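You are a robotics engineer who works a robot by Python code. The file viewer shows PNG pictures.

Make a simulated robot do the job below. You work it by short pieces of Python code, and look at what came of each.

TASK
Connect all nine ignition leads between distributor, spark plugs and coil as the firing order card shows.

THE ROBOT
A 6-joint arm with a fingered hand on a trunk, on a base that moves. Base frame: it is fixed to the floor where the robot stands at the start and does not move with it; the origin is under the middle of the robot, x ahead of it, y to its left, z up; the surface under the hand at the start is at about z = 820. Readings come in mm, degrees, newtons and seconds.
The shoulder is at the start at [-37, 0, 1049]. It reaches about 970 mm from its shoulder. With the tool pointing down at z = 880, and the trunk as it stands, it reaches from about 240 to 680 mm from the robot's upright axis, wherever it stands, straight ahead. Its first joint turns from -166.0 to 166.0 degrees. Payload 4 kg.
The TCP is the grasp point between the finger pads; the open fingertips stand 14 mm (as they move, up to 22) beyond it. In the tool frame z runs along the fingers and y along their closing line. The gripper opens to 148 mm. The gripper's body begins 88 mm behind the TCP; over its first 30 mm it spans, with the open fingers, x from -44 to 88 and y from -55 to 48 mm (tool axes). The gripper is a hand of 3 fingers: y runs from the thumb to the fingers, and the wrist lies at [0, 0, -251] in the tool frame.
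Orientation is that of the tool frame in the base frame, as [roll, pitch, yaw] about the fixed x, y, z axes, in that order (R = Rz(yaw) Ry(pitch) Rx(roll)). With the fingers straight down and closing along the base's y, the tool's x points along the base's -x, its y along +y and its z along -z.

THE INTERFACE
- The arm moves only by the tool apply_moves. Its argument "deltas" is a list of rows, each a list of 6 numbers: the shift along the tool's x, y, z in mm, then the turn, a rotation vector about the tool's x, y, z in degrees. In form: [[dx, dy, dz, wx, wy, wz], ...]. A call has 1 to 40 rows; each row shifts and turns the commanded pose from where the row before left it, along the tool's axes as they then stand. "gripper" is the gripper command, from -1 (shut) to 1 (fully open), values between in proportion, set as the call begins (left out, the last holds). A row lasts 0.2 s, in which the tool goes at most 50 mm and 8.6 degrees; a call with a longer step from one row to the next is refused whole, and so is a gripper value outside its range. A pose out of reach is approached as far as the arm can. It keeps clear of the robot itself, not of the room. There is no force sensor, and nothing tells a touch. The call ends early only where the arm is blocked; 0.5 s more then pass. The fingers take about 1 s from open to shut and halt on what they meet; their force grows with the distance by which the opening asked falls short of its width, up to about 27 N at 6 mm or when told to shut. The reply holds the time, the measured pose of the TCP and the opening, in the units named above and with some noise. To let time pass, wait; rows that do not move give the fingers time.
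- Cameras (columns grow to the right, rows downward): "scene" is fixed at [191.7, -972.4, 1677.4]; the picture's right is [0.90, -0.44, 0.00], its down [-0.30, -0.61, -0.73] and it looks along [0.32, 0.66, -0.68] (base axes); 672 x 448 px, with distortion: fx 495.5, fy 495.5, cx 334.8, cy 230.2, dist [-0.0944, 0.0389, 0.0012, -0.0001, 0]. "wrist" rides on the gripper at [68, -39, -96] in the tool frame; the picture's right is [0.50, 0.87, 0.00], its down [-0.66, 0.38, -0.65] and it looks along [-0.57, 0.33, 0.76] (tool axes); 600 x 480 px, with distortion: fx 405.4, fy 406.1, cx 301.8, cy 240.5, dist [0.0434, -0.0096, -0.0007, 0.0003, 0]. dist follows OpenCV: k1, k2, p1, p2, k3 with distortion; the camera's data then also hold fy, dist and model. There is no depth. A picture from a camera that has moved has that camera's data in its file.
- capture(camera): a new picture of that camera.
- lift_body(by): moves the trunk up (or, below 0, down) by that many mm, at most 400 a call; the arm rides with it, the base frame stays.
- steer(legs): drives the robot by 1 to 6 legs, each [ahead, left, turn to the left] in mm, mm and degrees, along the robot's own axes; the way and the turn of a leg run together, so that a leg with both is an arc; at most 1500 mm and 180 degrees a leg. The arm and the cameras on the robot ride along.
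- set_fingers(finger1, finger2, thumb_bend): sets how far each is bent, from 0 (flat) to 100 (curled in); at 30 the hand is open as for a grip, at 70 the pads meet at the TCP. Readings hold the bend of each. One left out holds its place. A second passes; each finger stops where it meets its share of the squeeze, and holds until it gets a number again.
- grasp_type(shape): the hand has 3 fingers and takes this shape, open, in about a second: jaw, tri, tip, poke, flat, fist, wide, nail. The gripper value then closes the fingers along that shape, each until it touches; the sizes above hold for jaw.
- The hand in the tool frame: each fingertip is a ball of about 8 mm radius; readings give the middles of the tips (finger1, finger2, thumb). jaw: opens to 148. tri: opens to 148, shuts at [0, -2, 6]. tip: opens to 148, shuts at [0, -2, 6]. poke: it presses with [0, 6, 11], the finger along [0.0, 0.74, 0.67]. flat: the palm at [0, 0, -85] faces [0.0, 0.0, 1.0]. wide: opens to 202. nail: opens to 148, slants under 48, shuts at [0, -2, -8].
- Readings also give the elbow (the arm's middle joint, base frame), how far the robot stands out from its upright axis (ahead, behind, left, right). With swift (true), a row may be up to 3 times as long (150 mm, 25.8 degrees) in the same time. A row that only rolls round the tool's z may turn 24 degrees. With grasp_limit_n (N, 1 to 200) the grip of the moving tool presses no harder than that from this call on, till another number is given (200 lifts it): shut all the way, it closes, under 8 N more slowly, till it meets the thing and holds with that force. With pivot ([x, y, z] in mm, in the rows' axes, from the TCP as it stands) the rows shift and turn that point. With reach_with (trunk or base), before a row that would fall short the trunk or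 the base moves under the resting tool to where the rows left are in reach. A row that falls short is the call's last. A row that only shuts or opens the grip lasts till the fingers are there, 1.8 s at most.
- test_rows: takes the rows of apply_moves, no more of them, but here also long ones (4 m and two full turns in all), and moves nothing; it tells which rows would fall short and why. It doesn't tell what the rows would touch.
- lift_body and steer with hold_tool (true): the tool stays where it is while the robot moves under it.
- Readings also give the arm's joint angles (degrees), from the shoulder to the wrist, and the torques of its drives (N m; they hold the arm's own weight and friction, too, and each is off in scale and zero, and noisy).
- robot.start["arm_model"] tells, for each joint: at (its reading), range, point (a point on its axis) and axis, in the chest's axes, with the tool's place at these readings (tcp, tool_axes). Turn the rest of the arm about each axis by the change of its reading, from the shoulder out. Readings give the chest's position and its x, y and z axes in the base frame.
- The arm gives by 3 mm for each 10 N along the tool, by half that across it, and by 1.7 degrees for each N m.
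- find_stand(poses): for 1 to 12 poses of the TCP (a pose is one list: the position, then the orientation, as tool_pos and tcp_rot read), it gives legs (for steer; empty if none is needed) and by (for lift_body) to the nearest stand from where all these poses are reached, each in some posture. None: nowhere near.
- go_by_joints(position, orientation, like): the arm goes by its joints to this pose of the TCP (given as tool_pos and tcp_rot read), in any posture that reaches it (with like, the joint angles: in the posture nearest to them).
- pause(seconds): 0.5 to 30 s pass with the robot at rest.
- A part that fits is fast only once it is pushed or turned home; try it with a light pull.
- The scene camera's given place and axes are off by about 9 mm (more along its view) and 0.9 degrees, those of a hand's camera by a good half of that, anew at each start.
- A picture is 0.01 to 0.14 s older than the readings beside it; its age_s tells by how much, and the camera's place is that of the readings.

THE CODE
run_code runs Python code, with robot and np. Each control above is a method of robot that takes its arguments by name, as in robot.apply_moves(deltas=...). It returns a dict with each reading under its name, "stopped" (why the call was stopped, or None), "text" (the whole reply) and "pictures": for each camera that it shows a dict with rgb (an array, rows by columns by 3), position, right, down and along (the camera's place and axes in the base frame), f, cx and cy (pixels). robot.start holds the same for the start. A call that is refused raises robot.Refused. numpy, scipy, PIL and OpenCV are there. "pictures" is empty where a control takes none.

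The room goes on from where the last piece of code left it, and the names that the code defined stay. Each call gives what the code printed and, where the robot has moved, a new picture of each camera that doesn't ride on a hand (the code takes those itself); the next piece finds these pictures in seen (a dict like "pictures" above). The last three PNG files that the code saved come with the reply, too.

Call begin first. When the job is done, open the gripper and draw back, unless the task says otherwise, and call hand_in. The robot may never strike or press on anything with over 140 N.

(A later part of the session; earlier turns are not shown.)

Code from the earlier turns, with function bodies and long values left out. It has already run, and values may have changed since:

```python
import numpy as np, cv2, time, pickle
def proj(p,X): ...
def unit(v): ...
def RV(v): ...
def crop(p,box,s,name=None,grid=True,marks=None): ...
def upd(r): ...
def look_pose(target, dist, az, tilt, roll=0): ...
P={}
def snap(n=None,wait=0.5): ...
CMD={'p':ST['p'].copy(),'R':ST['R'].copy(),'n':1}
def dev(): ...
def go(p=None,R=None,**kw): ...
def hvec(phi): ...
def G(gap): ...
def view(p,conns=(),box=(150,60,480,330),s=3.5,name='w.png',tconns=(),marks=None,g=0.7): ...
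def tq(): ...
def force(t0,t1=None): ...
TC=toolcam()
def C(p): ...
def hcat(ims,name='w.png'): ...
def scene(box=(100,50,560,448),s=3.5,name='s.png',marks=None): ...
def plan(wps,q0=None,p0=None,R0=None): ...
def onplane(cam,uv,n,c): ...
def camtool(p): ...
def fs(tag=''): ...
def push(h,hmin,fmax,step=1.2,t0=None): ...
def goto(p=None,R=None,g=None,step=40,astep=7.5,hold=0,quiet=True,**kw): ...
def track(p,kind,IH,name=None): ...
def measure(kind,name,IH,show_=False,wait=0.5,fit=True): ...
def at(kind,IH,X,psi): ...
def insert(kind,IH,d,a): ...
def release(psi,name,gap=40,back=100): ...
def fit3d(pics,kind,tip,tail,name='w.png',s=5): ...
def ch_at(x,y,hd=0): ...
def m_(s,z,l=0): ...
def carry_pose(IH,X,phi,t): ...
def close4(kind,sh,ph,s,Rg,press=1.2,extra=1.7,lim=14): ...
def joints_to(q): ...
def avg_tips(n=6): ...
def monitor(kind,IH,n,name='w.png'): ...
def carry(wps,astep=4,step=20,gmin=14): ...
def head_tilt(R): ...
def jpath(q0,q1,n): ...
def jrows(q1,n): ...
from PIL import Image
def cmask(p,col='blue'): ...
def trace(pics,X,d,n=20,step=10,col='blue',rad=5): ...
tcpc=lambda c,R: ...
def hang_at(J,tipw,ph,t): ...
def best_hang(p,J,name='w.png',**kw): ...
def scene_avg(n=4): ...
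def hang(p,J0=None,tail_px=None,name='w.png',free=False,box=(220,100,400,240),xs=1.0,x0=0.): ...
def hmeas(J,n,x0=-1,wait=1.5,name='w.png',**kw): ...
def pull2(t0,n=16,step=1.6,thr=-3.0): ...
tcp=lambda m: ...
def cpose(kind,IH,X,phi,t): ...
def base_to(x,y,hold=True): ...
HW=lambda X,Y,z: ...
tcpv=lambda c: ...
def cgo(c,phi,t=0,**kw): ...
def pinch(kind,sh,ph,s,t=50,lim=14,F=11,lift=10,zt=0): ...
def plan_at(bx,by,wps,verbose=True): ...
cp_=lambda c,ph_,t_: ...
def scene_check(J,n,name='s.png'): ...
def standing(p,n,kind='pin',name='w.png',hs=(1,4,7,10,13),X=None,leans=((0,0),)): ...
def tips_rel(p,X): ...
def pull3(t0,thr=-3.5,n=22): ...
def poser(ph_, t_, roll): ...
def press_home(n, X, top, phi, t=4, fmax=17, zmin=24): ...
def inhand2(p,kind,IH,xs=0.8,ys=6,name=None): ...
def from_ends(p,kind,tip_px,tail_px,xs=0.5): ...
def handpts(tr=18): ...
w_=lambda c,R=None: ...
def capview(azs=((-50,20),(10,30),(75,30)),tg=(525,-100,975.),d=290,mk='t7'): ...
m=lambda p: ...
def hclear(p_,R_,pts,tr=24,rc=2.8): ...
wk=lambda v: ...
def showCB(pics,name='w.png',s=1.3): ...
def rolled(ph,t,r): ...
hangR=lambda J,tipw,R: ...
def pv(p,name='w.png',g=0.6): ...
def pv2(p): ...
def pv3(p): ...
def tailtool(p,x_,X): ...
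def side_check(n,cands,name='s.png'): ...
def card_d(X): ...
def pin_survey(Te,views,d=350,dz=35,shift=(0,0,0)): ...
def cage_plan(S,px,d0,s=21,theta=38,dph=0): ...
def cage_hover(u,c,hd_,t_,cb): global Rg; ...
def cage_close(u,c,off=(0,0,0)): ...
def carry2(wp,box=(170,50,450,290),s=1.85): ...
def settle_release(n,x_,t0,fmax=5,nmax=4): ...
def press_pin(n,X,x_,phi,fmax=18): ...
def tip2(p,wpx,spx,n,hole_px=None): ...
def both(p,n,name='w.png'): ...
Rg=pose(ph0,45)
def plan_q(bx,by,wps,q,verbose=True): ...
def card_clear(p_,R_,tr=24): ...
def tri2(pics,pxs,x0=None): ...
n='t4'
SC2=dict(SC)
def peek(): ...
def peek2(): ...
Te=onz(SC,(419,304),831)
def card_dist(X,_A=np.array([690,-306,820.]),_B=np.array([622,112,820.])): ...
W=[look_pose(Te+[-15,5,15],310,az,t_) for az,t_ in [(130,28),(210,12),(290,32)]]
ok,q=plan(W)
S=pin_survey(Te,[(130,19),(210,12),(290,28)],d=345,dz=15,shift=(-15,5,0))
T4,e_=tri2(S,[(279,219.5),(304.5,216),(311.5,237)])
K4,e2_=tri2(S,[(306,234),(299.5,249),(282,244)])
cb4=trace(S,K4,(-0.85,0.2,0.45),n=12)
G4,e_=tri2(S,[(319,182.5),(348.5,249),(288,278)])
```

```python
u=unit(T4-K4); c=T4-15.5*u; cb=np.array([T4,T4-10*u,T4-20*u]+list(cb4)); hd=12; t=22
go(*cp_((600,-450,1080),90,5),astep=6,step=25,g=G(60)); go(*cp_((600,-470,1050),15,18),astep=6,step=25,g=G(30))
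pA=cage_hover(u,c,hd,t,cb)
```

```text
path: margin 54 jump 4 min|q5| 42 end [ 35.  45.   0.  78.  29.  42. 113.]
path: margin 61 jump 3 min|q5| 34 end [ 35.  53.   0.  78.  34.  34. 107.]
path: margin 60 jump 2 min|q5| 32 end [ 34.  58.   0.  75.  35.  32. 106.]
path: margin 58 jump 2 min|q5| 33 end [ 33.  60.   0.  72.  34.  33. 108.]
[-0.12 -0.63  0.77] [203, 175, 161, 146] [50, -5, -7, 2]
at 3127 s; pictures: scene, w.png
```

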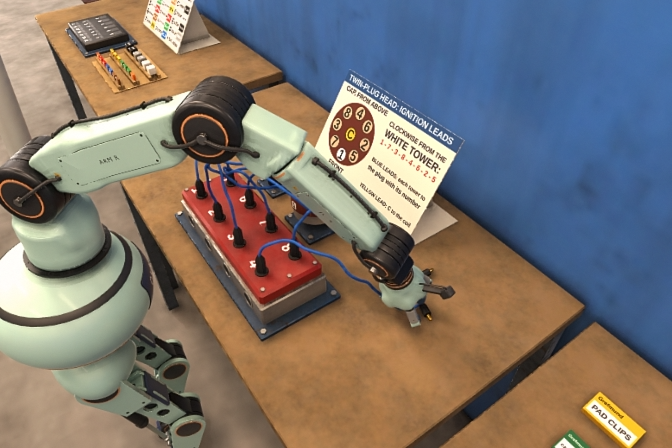

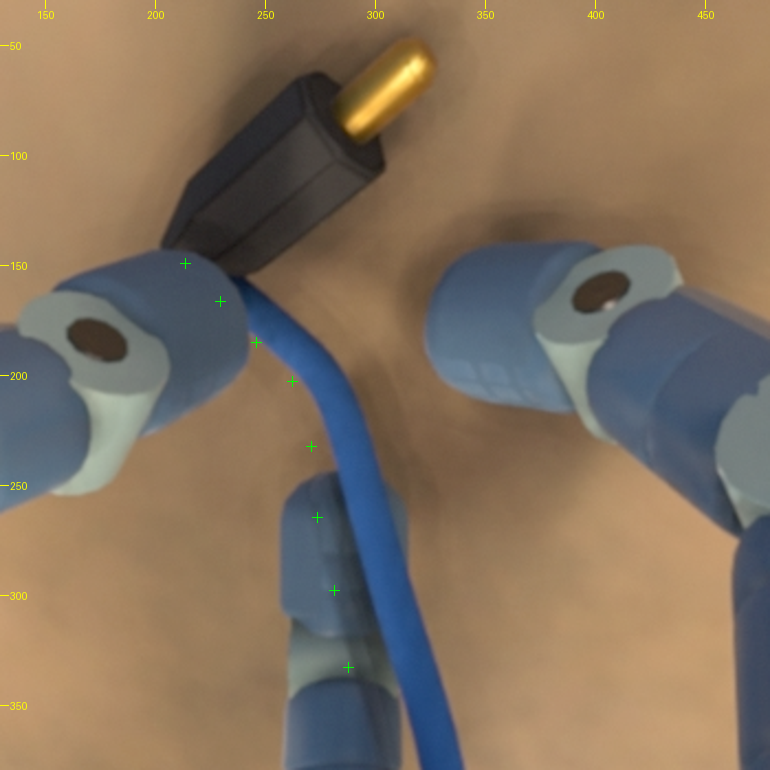

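```python
off=Rg@np.array([1.5,1.2,0]); t0=tq()
goto(tcpc(c-u*10+off,Rg),g=G(22),step=3); goto(tcpc(c+off,Rg),step=3,hold=1); pA=snap('a',0.5); print(force(t0),dev())
I0=view(pA,box=(170,70,400,320),s=3,name=None,marks=[tuple(proj(C(pA),x)) for x in cb[:6]]+[tuple(proj(TC,np.array([0,0,6.])))+((255,0,255),)])
hcat([I0]); s=scene((390,270,460,335),10,'s.png')
```

```text
[0.76 0.38 4.14] (array([ 1.39, -0.63, -0.01]), array([ 0.14, -0.17,  0.3 ]))
at 3130 s; pictures: scene, w.png, s.png
```

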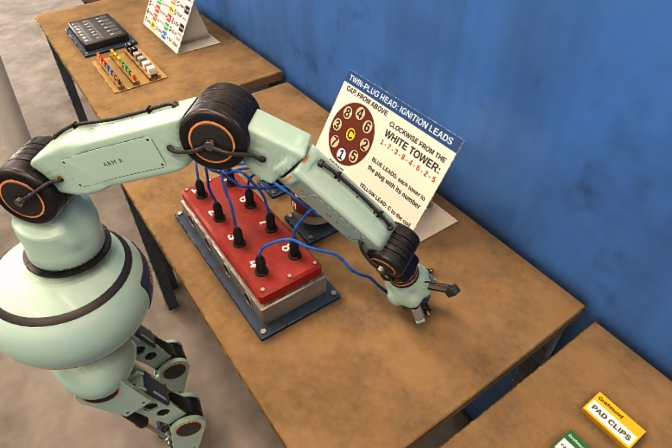

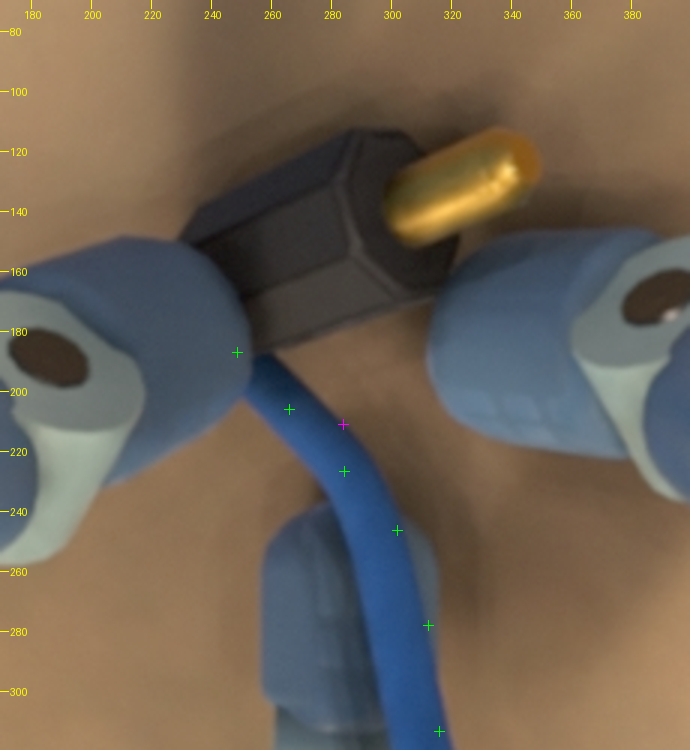

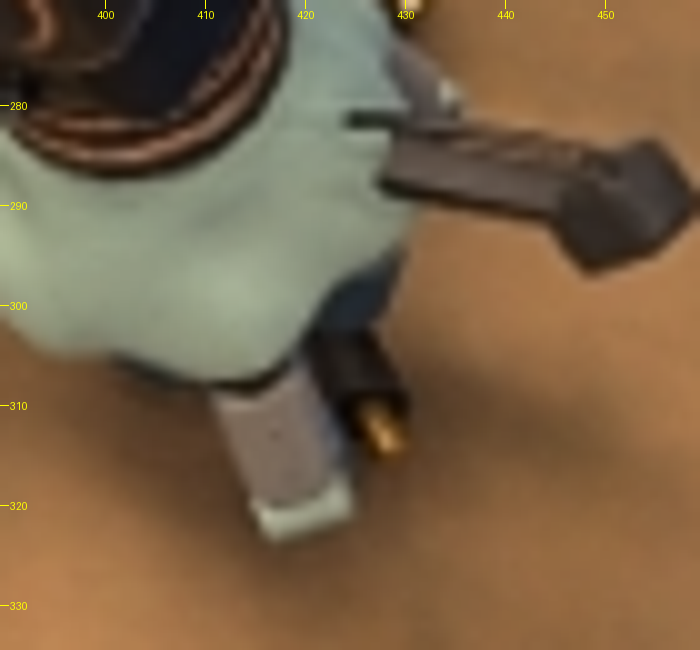

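```python
goto(g=-1,hold=5,grasp_limit_n=10); fs(); pB=snap('b',0.5)
goto(g=-1,hold=2,grasp_limit_n=18); b=-u*np.array([1,1,0]); goto(CMD['p']+b*8+[0,0,30],step=4); goto(CMD['p']+b*8+[0,0,30],step=5); pC=snap('b',1.5); fs()
hcat([view(x,box=(180,70,400,320),s=3,name=None) for x in (pB,pC)],'w.png'); s=scene((370,240,470,335),8,'s.png')
```

```text
8.3 [70.0, 69.0, 63.0] [[7.3, 1.8, 7.2], [-9.2, 0.6, 7.0], [-0.1, -20.7, 6.0]]
 6.7 [70.0, 70.0, 65.0] [[7.7, 0.0, 6.2], [-8.7, 0.2, 7.3], [-0.1, -15.0, 3.9]]
at 3140 s; pictures: scene, w.png, s.png
```

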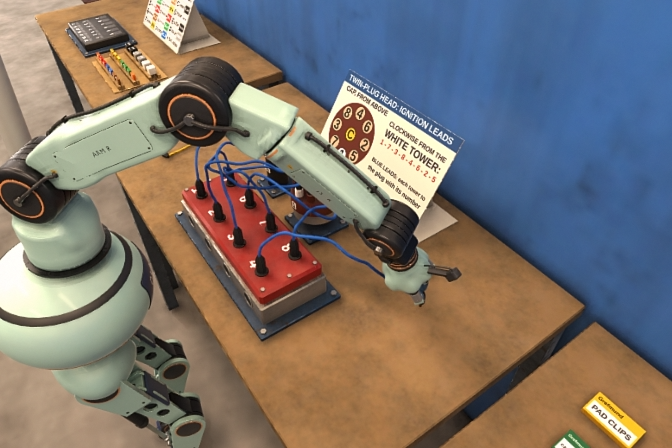

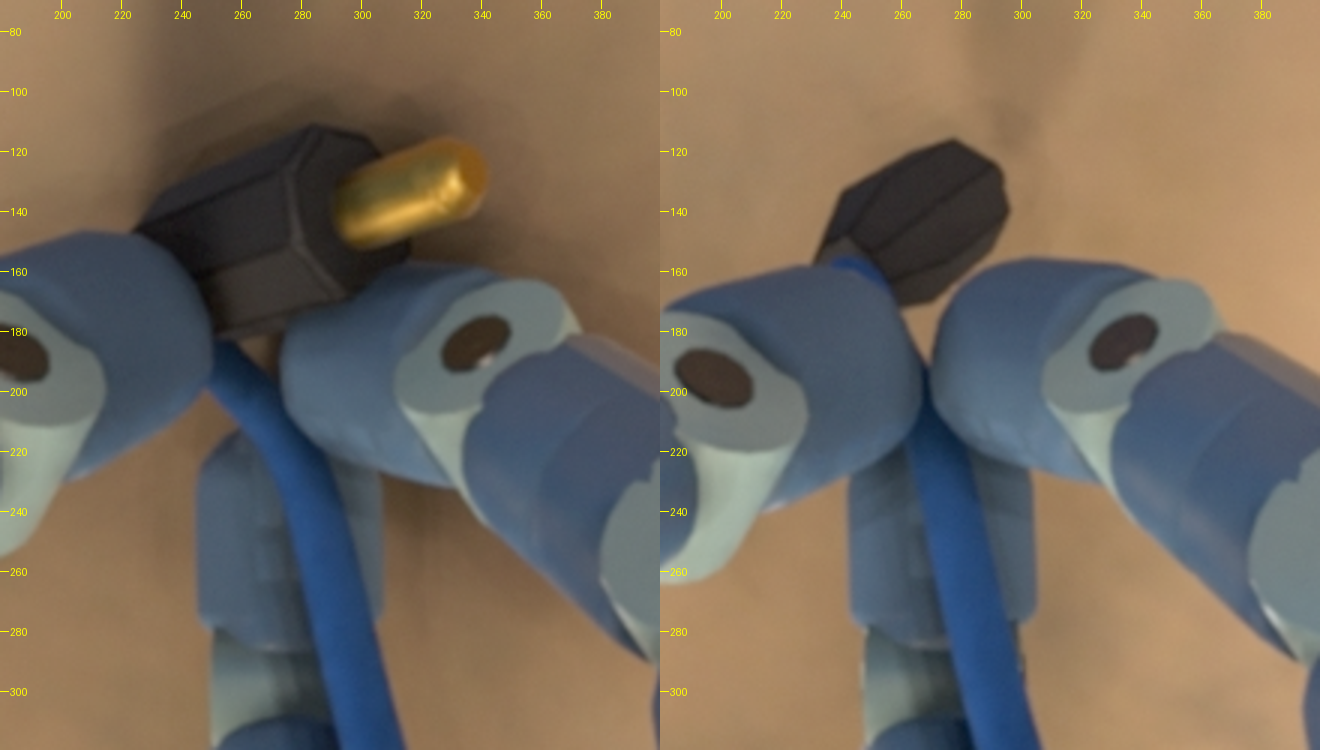

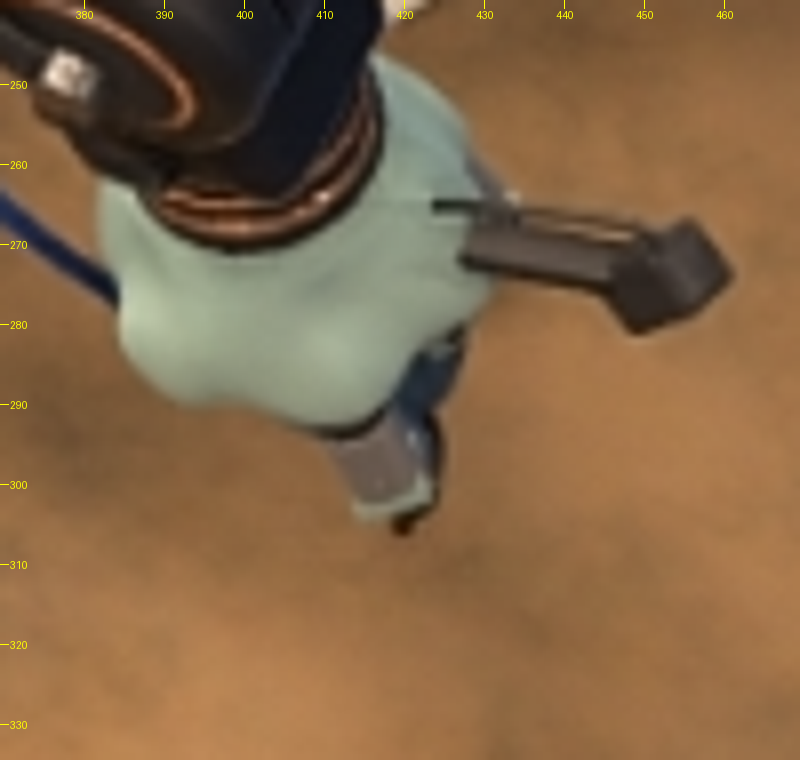

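```python
carry2([cp_((605,-450,1000),0,22),cp_((595,-400,1070),5,22),cp_((595,-300,1085),25,22),cp_((595,-210,1085),45,20),cp_((585,-145,1070),60,18)],box=(200,60,460,300),s=2.3)
p=snap('b',1.0); fs(); view(p,box=(100,0,500,380),s=2.2,name='w.png')
```

```text
path: margin 41 jump 6 min|q5| 36 end [ 32.  39.   0.  84.  24.  36. 131.]
path: margin 40 jump 3 min|q5| 38 end [ 29.  29.   0.  88.  22.  42. 132.]
path: margin 44 jump 4 min|q5| 43 end [ 22.  25.   0.  93.  25.  46. 117.]
path: margin 54 jump 3 min|q5| 47 end [ 14.  25.   0.  92.  24.  51. 107.]
path: margin 55 jump 3 min|q5| 51 end [ 8. 26.  0. 92. 22. 52. 99.]
 6.7 [70.0, 69.0, 65.0] [[7.7, 0.0, 6.2], [-8.7, 0.2, 7.3], [-0.1, -15.0, 3.9]]
at 3157 s; pictures: scene, s.png, w.png
```

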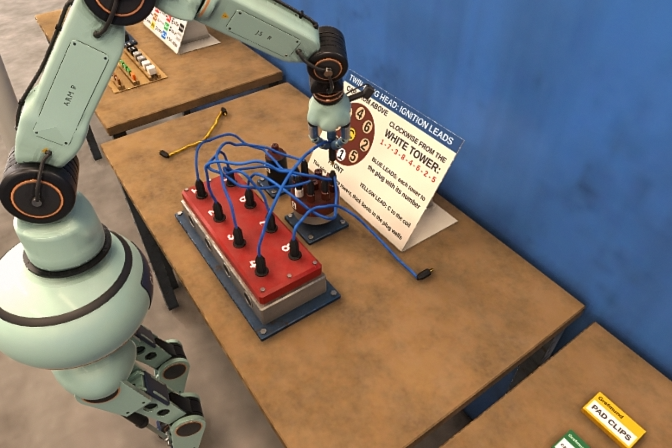

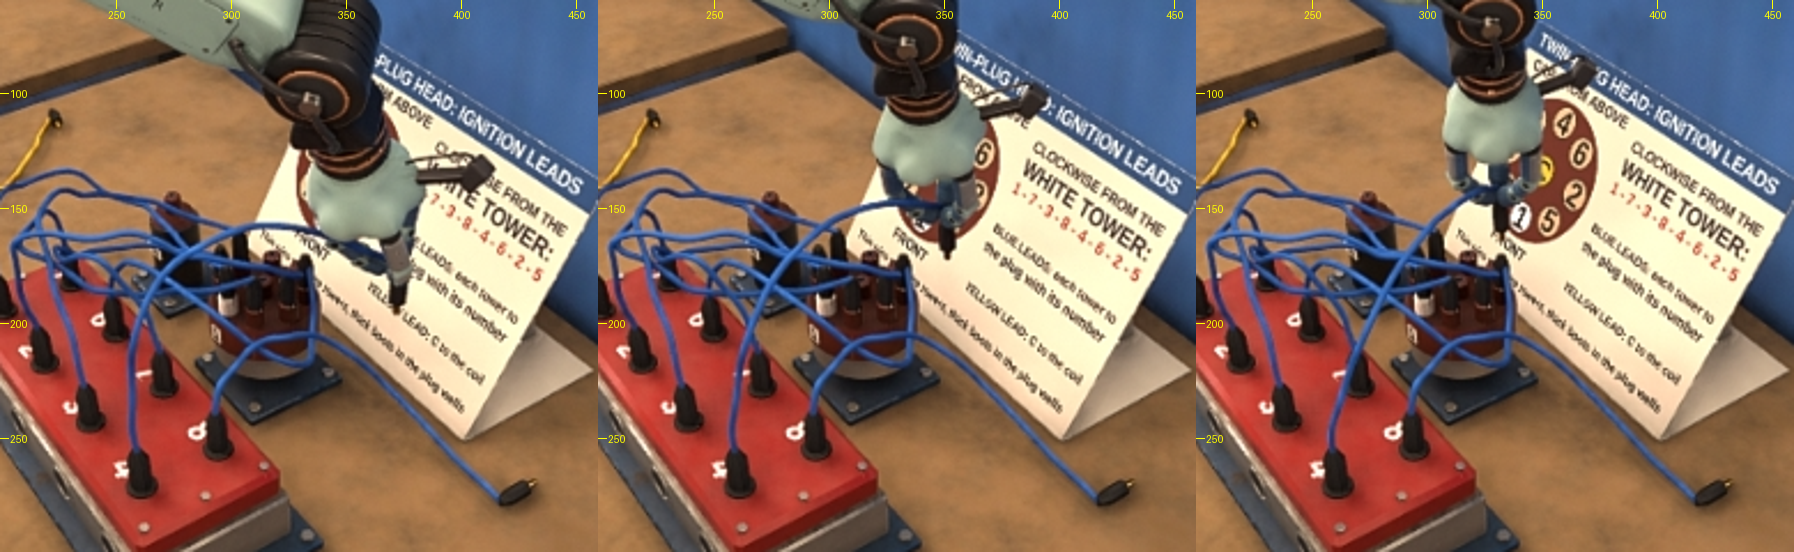

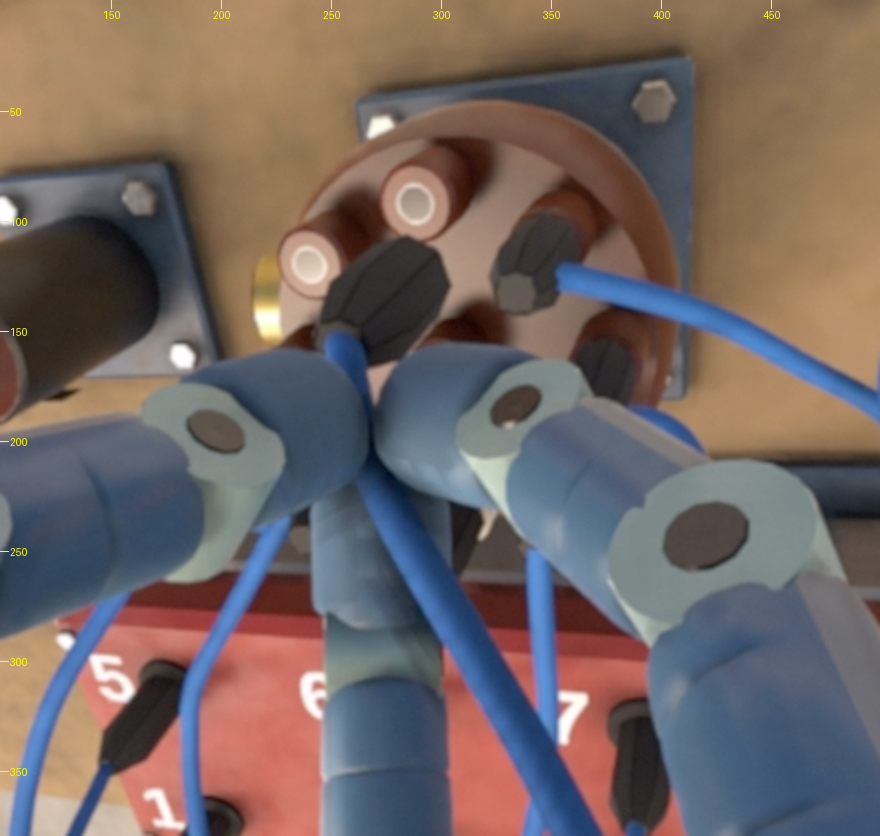

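```python
J=onplane(TC,(254,156),[1,0,0],1.5); print(J); R=rolled(70,4,7)
go(*hangR(J,P[n]+[0,0,30],R),step=4,astep=2); go(*hangR(J,P[n]+[0,0,15],R),step=3); upd(robot.pause(seconds=3))
p=snap('hang',0.5); both(p,n); fs(); scene_check(J,n)
```

```text
[  1.5  -12.79  26.41]
 6.7 [70.0, 69.0, 65.0] [[7.7, 0.0, 6.2], [-8.7, 0.2, 7.3], [-0.1, -15.0, 3.9]]
at 3165 s; pictures: scene, w.png, s.png
```

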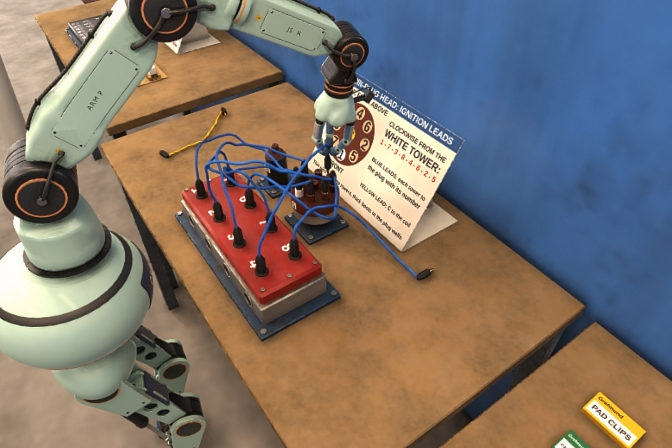

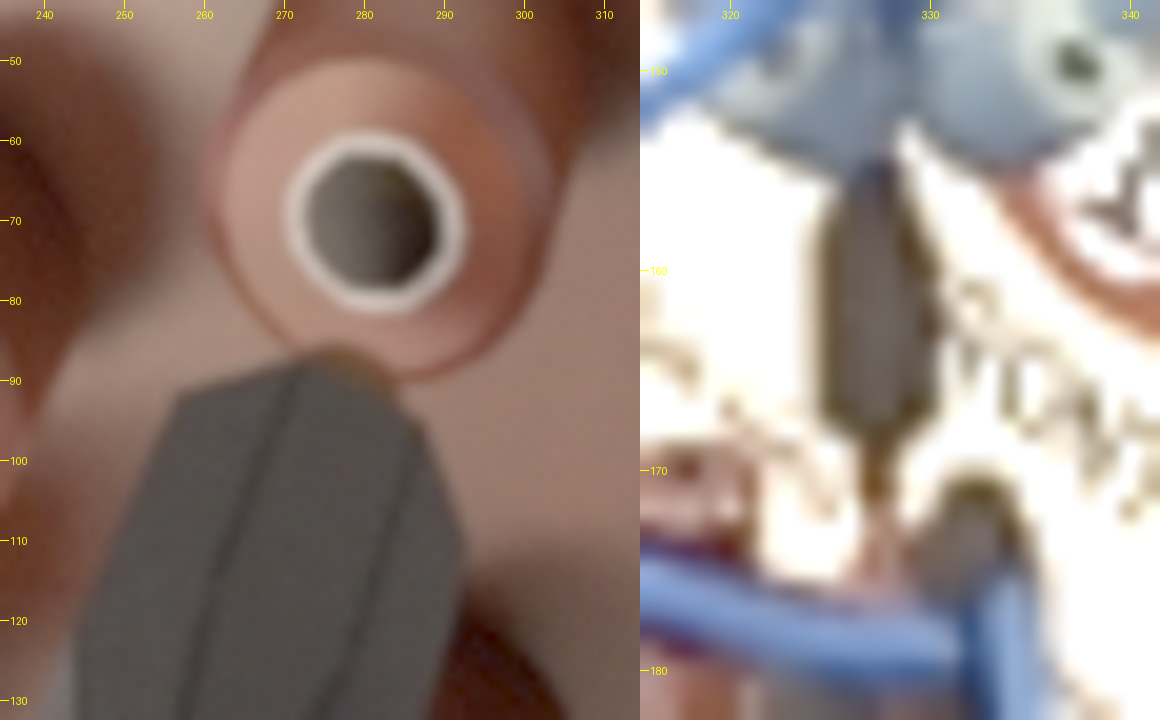

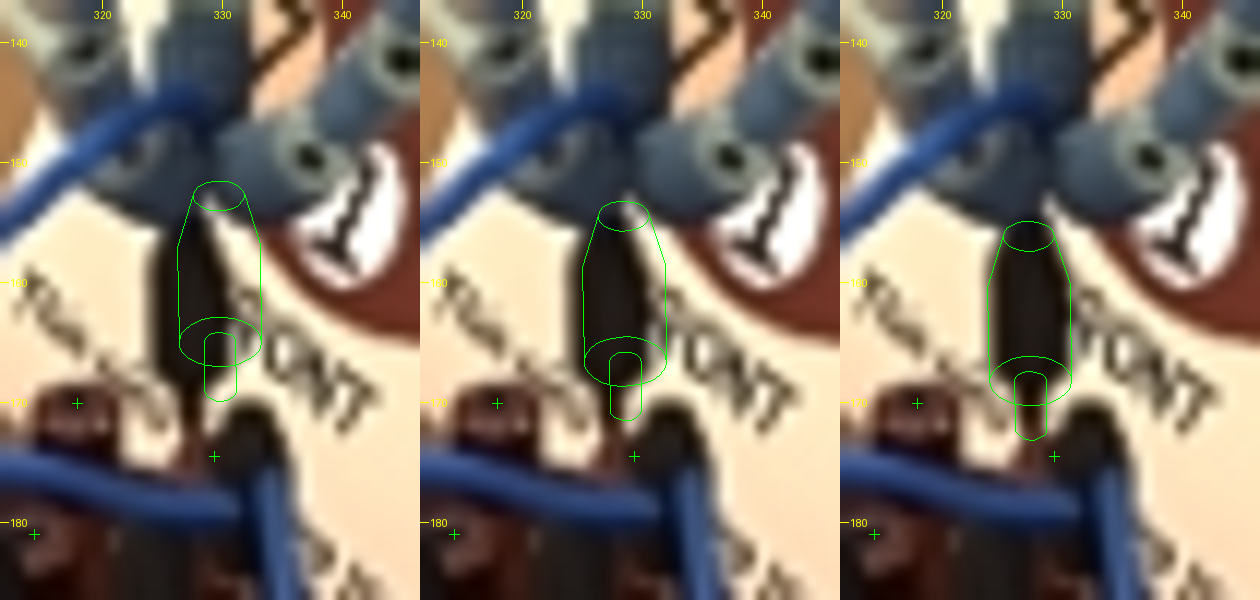

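```python
J,d=tip2(p,np.array([276.0,92.0]),np.array([327.3,171.2]),n,hole_px=proj(SC2,P[n]))
goto(CMD['p']+d+[0,0,4],step=1.5); upd(robot.pause(seconds=2.5))
h,t0=push(4,-9,3.5,step=1.0)
p=snap('a',0.6); x_,X=standing(p,n,hs=(4,7,10,13)); side_check(n,[x_]); fs()
```

```text
tip-socket [-4.56  0.06 11.14] res [-0.3  0.3  0.9  0.5] J [  0.29 -12.87  27.38]
1.6:(-0,-0,0.3) 0.6:(-0,0,0.7) -0.4:(-0,-0,1.0) -1.4:(-0,-0,1.5) -2.4:(-0,-0,1.7) -3.4:(-0,0,3.0) -4.4:(-0,0,1.5) -5.4:(-0,0,3.1) -6.4:(-0,0,2.9) -7.4:(-0,0,2.4) -8.4:(-0,0,2.4) -9.4:(-0,0,3.5)
standing: shoulder 8.4 above, lean (x,y) -1.3 2.9 deg score 41 | others [(38, 8.7, -2.0, 0.0), (37, 8.8, -1.0, 3.0), (18, 6.6, 0.0, 1.0)]
 6.5 [70.0, 70.0, 65.0] [[7.7, 0.0, 6.2], [-7.7, 0.0, 6.5], [0.7, -14.7, 3.2]]
at 3177 s; pictures: scene, w.png, s.png
```

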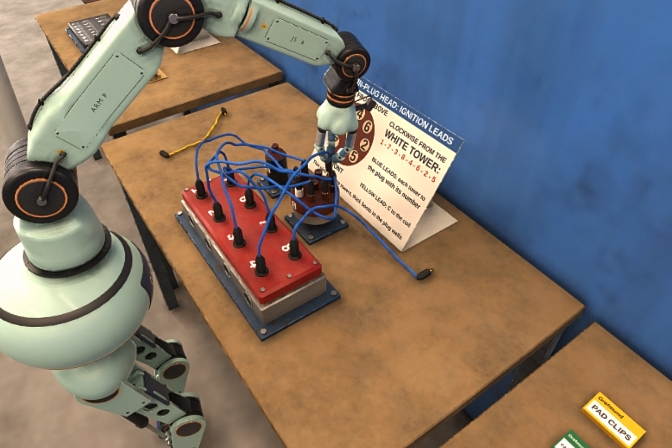

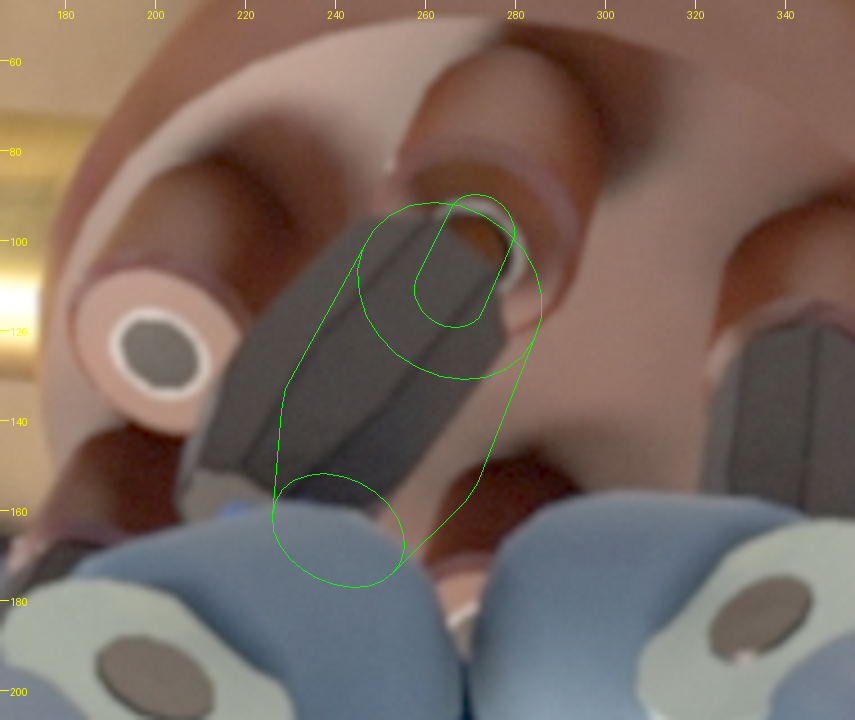

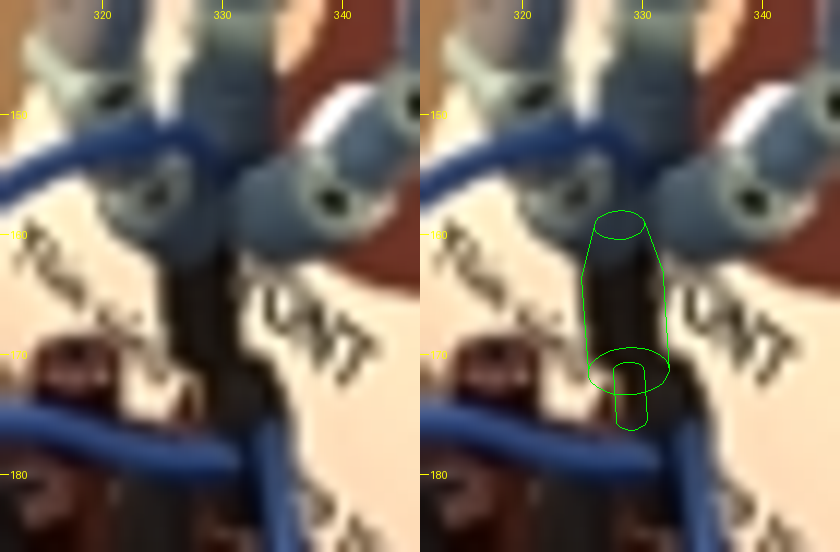

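```python
ims=[];ims2=[]
def peek(h_=9):
    p=snap('b',0.5); c0=proj(C(p),P[n]); ims.append(view(p,[('pin',X+[0,0,h_],np.array([0,0,-1.]))],box=(round(c0[0])-75,round(c0[1])-30,round(c0[0])+35,round(c0[1])+108),s=4,name=None,g=0.6))
    side_check(n,[np.array([h_,0,0])]); ims2.append(Image.open('s.png').copy().crop((420,0,840,552))); print(force(t0).round(1)); return p
goto(CMD['p']+[-1,-5.5,0],step=1.5); peek()
goto(CMD['p']+[-1,-5,-0.7],step=1.5); p=peek()
hcat(ims+ims2,'s.png')
```

```text
[-0.   0.3  2.8]
[-0.3 -0.   2.6]
at 3180 s; pictures: scene, s.png
```

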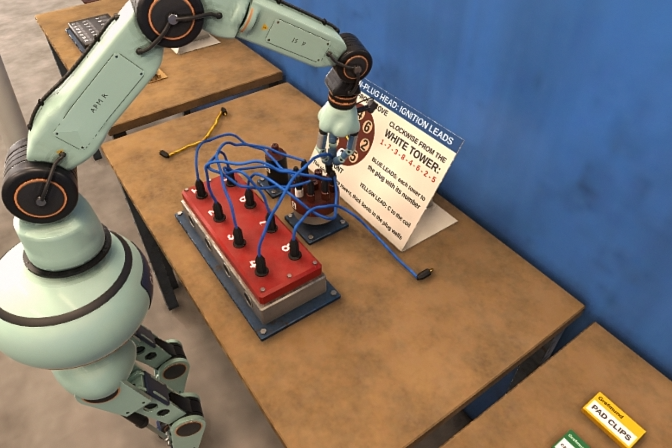

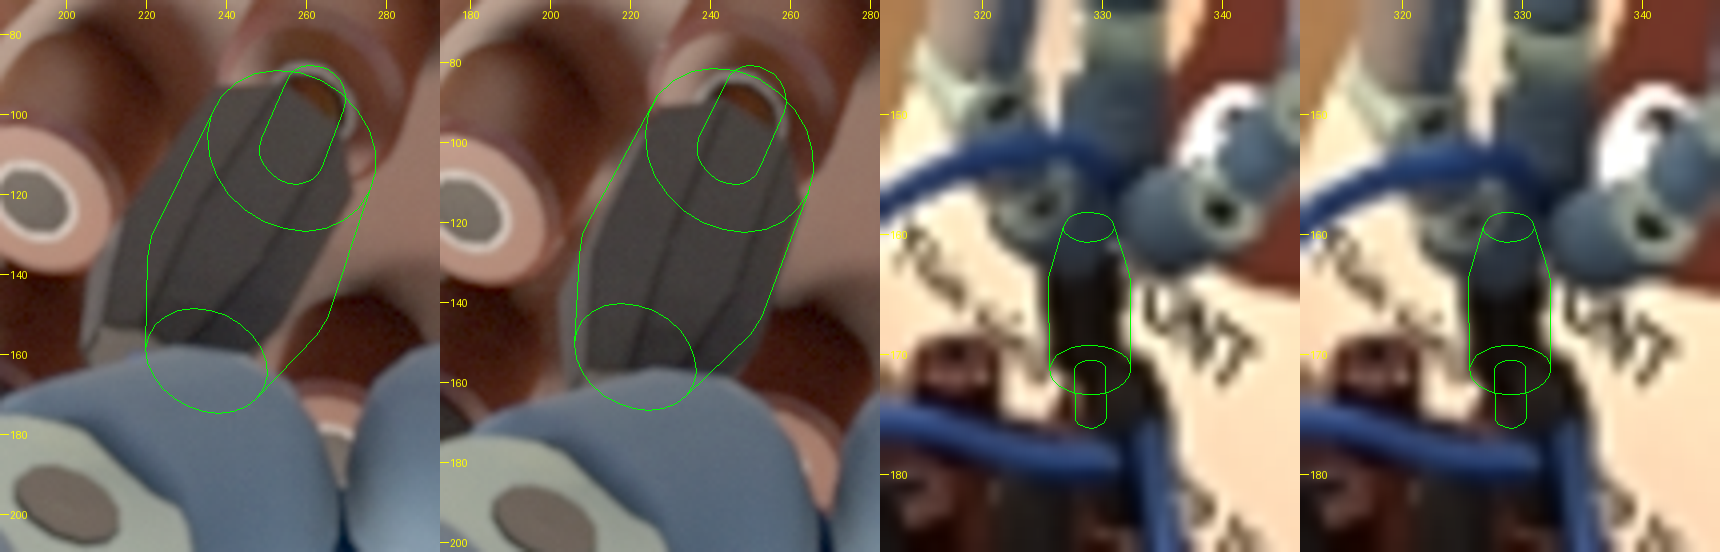

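```python
ims=[];ims2=[]
goto(CMD['p']+[3.5,-1.5,-1.8],step=1.5); peek()
goto(CMD['p']+[0.5,-1.0,-2.2],step=1.5); p=peek()
hcat(ims+ims2,'s.png'); fs()
```

```text
[-0.   0.   2.5]
[-0.   0.2  2.6]
 5.1 [70.0, 69.0, 65.0] [[7.3, 0.0, 8.2], [-8.2, 0.1, 8.0], [-0.1, -15.6, 4.1]]
at 3183 s; pictures: scene, s.png
```

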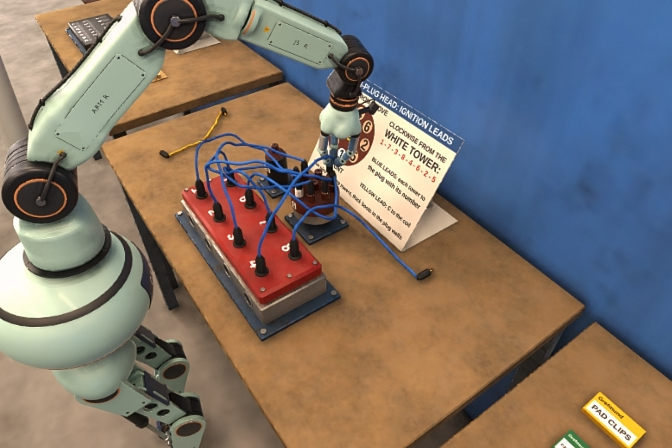

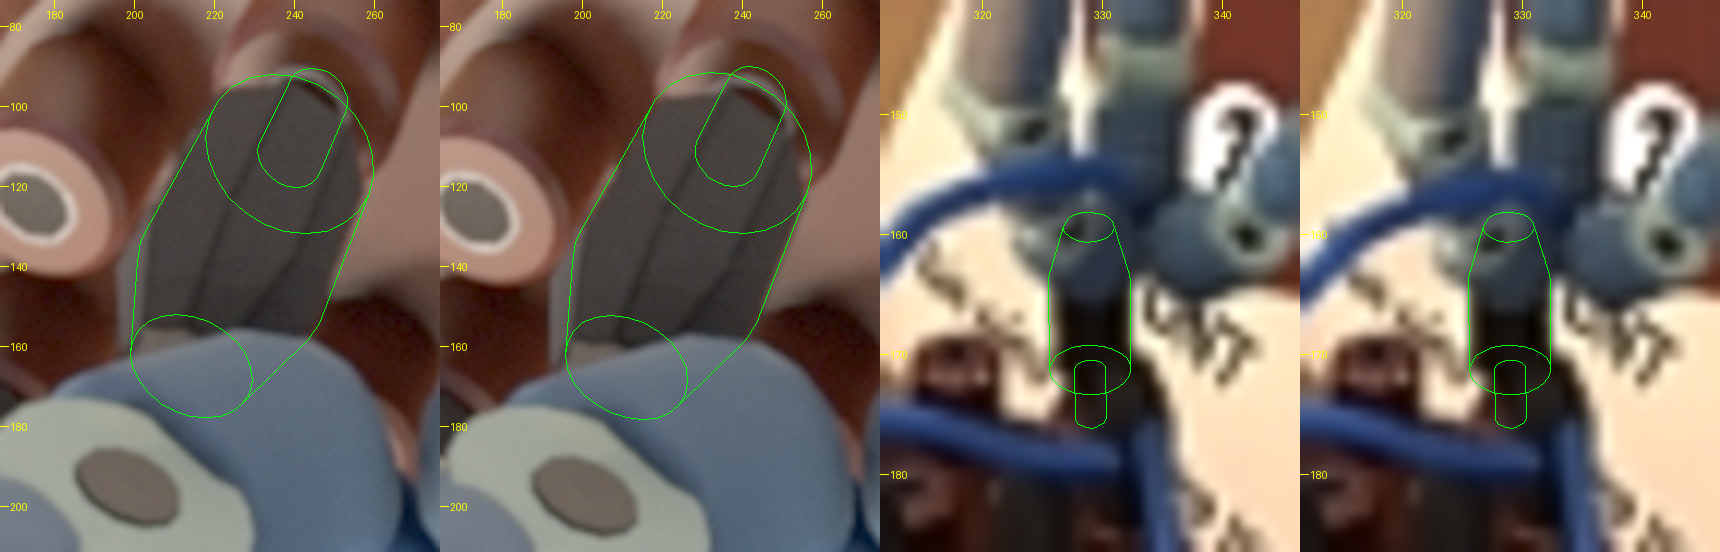

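```python
ims=[];ims2=[]
for k in range(5):
    goto(CMD['p']+[0.2,-0.4,-1.6],step=1.5); F=force(t0); print(F.round(1),end=' ')
    if k==2: peek()
    if F[2]>5.5: break
p=peek(); print('cage-socket',CMD['p']+dev()[0]+CMD['R']@np.array([0,-6,6.])-X)
hcat(ims+ims2,'s.png'); fs()
```

```text
[-0.2  0.   3.6] [-0.3  0.2  2.9] [-0.2  0.4  4.3] [-0.   0.5  3.8]
[-0.   0.5  4.2] [0.  0.4 4.1] [0.2 0.7 3.5]
cage-socket [  1.02 -22.27  47.47]
 5.4 [70.0, 69.0, 65.0] [[7.3, 0.0, 8.2], [-8.2, 0.1, 8.0], [-0.1, -15.6, 4.1]]
at 3188 s; pictures: scene, s.png
```

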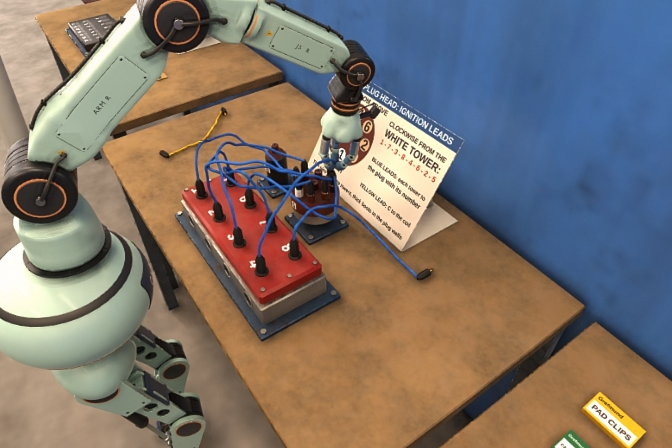

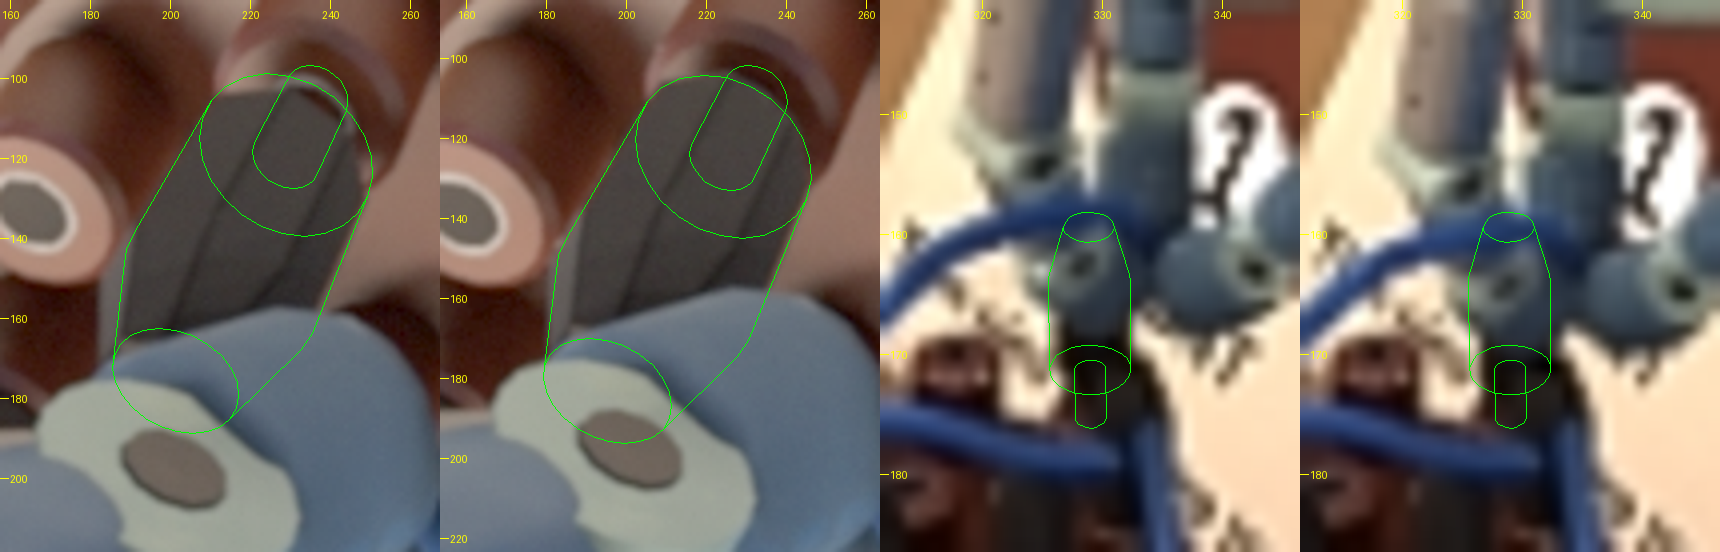

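```python
tips=p['tips']; cam,t_,R_=camtool(p)
for nm,x in zip(('f1','f2','th'),tips): print(nm,(t_+R_@x-X).round(1))
print('t6',P['t6']-P['t4'])
view(p,box=(130,70,430,370),s=3.2,name='w.png',g=0.6)
ps=scene_avg(); a=np.clip((ps['rgb']/255.)**0.6*280,0,255).astype(np.uint8); crop(a,(300,135,360,200),14,'s.png')
```

```text
f1 [  5.2 -30.6  43.4]
f2 [ -9.3 -25.6  45.5]
th [  4.  -14.   49.6]
t6 [ -7.65 -32.56   0.  ]
at 3188 s; pictures: w.png, s.png
```

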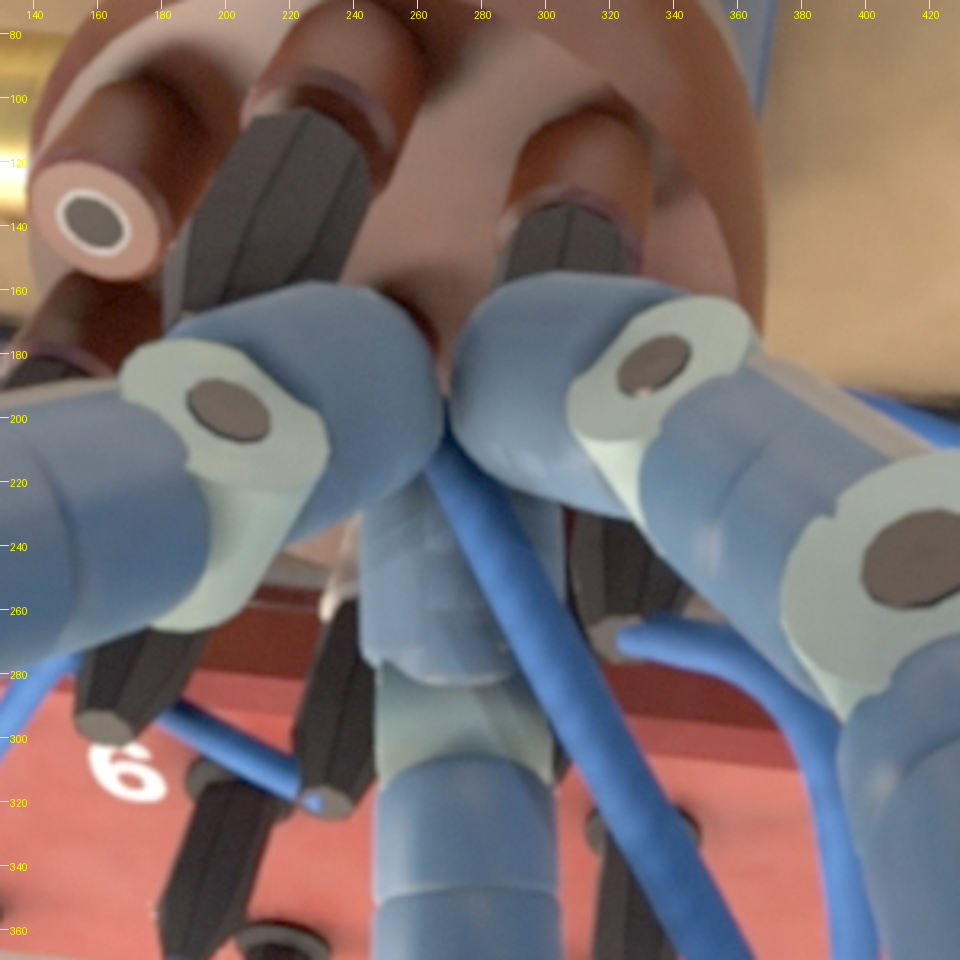

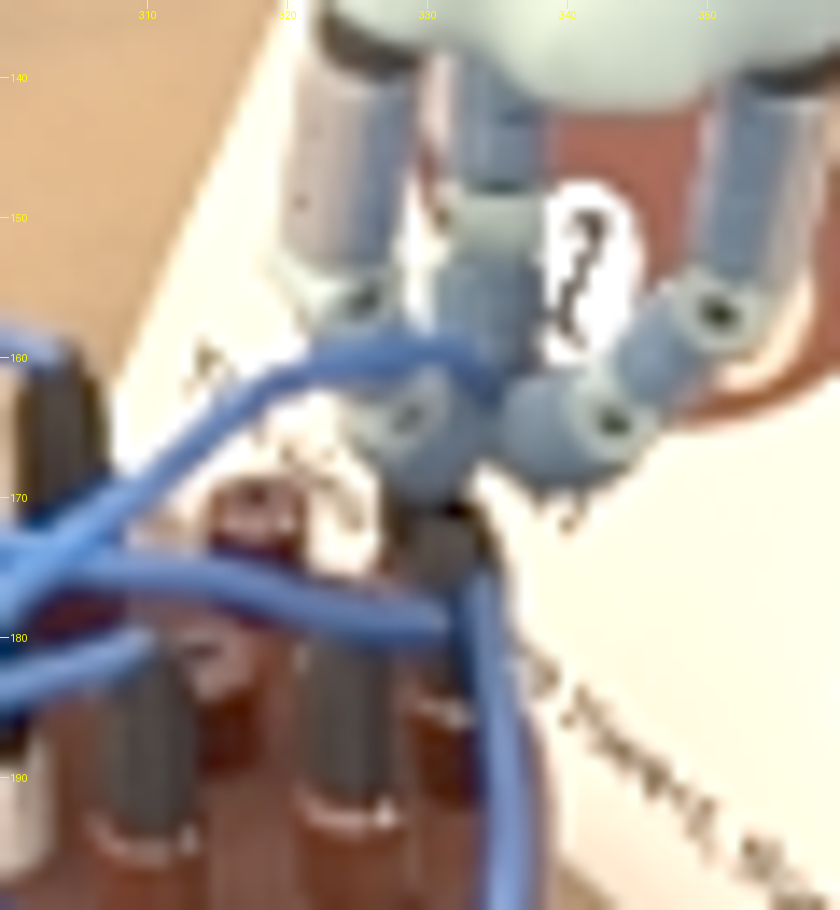

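```python
ims=[];ims2=[]
pv=np.array([0,-6,6.]); cg=CMD['p']+CMD['R']@pv
ax=unit(np.cross([0,0,1.],hvec(85)))   # lean the hand toward the pin
for k in range(2):
    R=RV(ax*7)@CMD['R']; cg=cg+[0.4,0,0]; goto(cg-R@pv,R,step=2,astep=1.2); p=peek(8)
print(CMD['R'][:,2]); fs()
hcat(ims+ims2,'s.png')
```

```text
[-0.   0.6  4.5]
[-0.1  1.3  4.6]
[-0.11 -0.13 -0.98]
 5.4 [70.0, 70.0, 65.0] [[7.3, 0.0, 8.2], [-8.2, 0.1, 8.0], [-0.9, -14.1, 4.1]]
at 3192 s; pictures: scene, s.png
```

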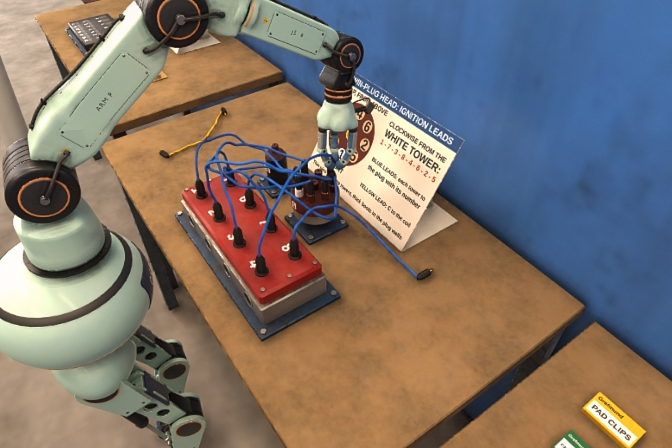

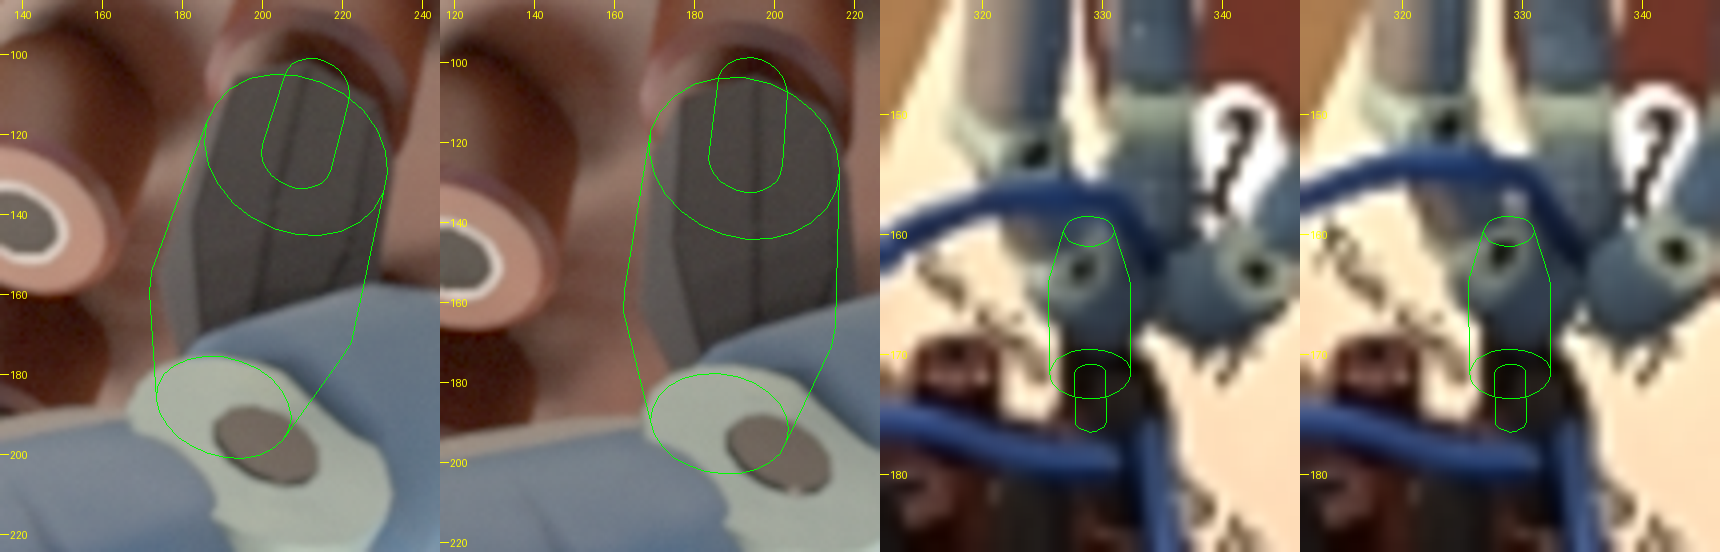

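```python
ims=[];ims2=[]
cg=cg+[0.3,2.5,-1.2]; goto(cg-CMD['R']@pv,step=1.5); peek(7)
R=RV(ax*7)@CMD['R']; cg=cg+[0.3,1.5,-0.8]; goto(cg-R@pv,R,step=2,astep=1.2); p=peek(7)
tips=p['tips']; cam,t_,R_=camtool(p)
for nm,x in zip(('f1','f2','th'),tips): print(nm,(t_+R_@x-X).round(1))
hcat(ims+ims2,'s.png')
```

```text
[-0.   0.7  4.3]
[-0.4  1.3  6. ]
f1 [  7.2 -27.5  44.2]
f2 [ -7.3 -22.   44.8]
th [  4.8 -10.9  44.5]
at 3195 s; pictures: scene, s.png
```

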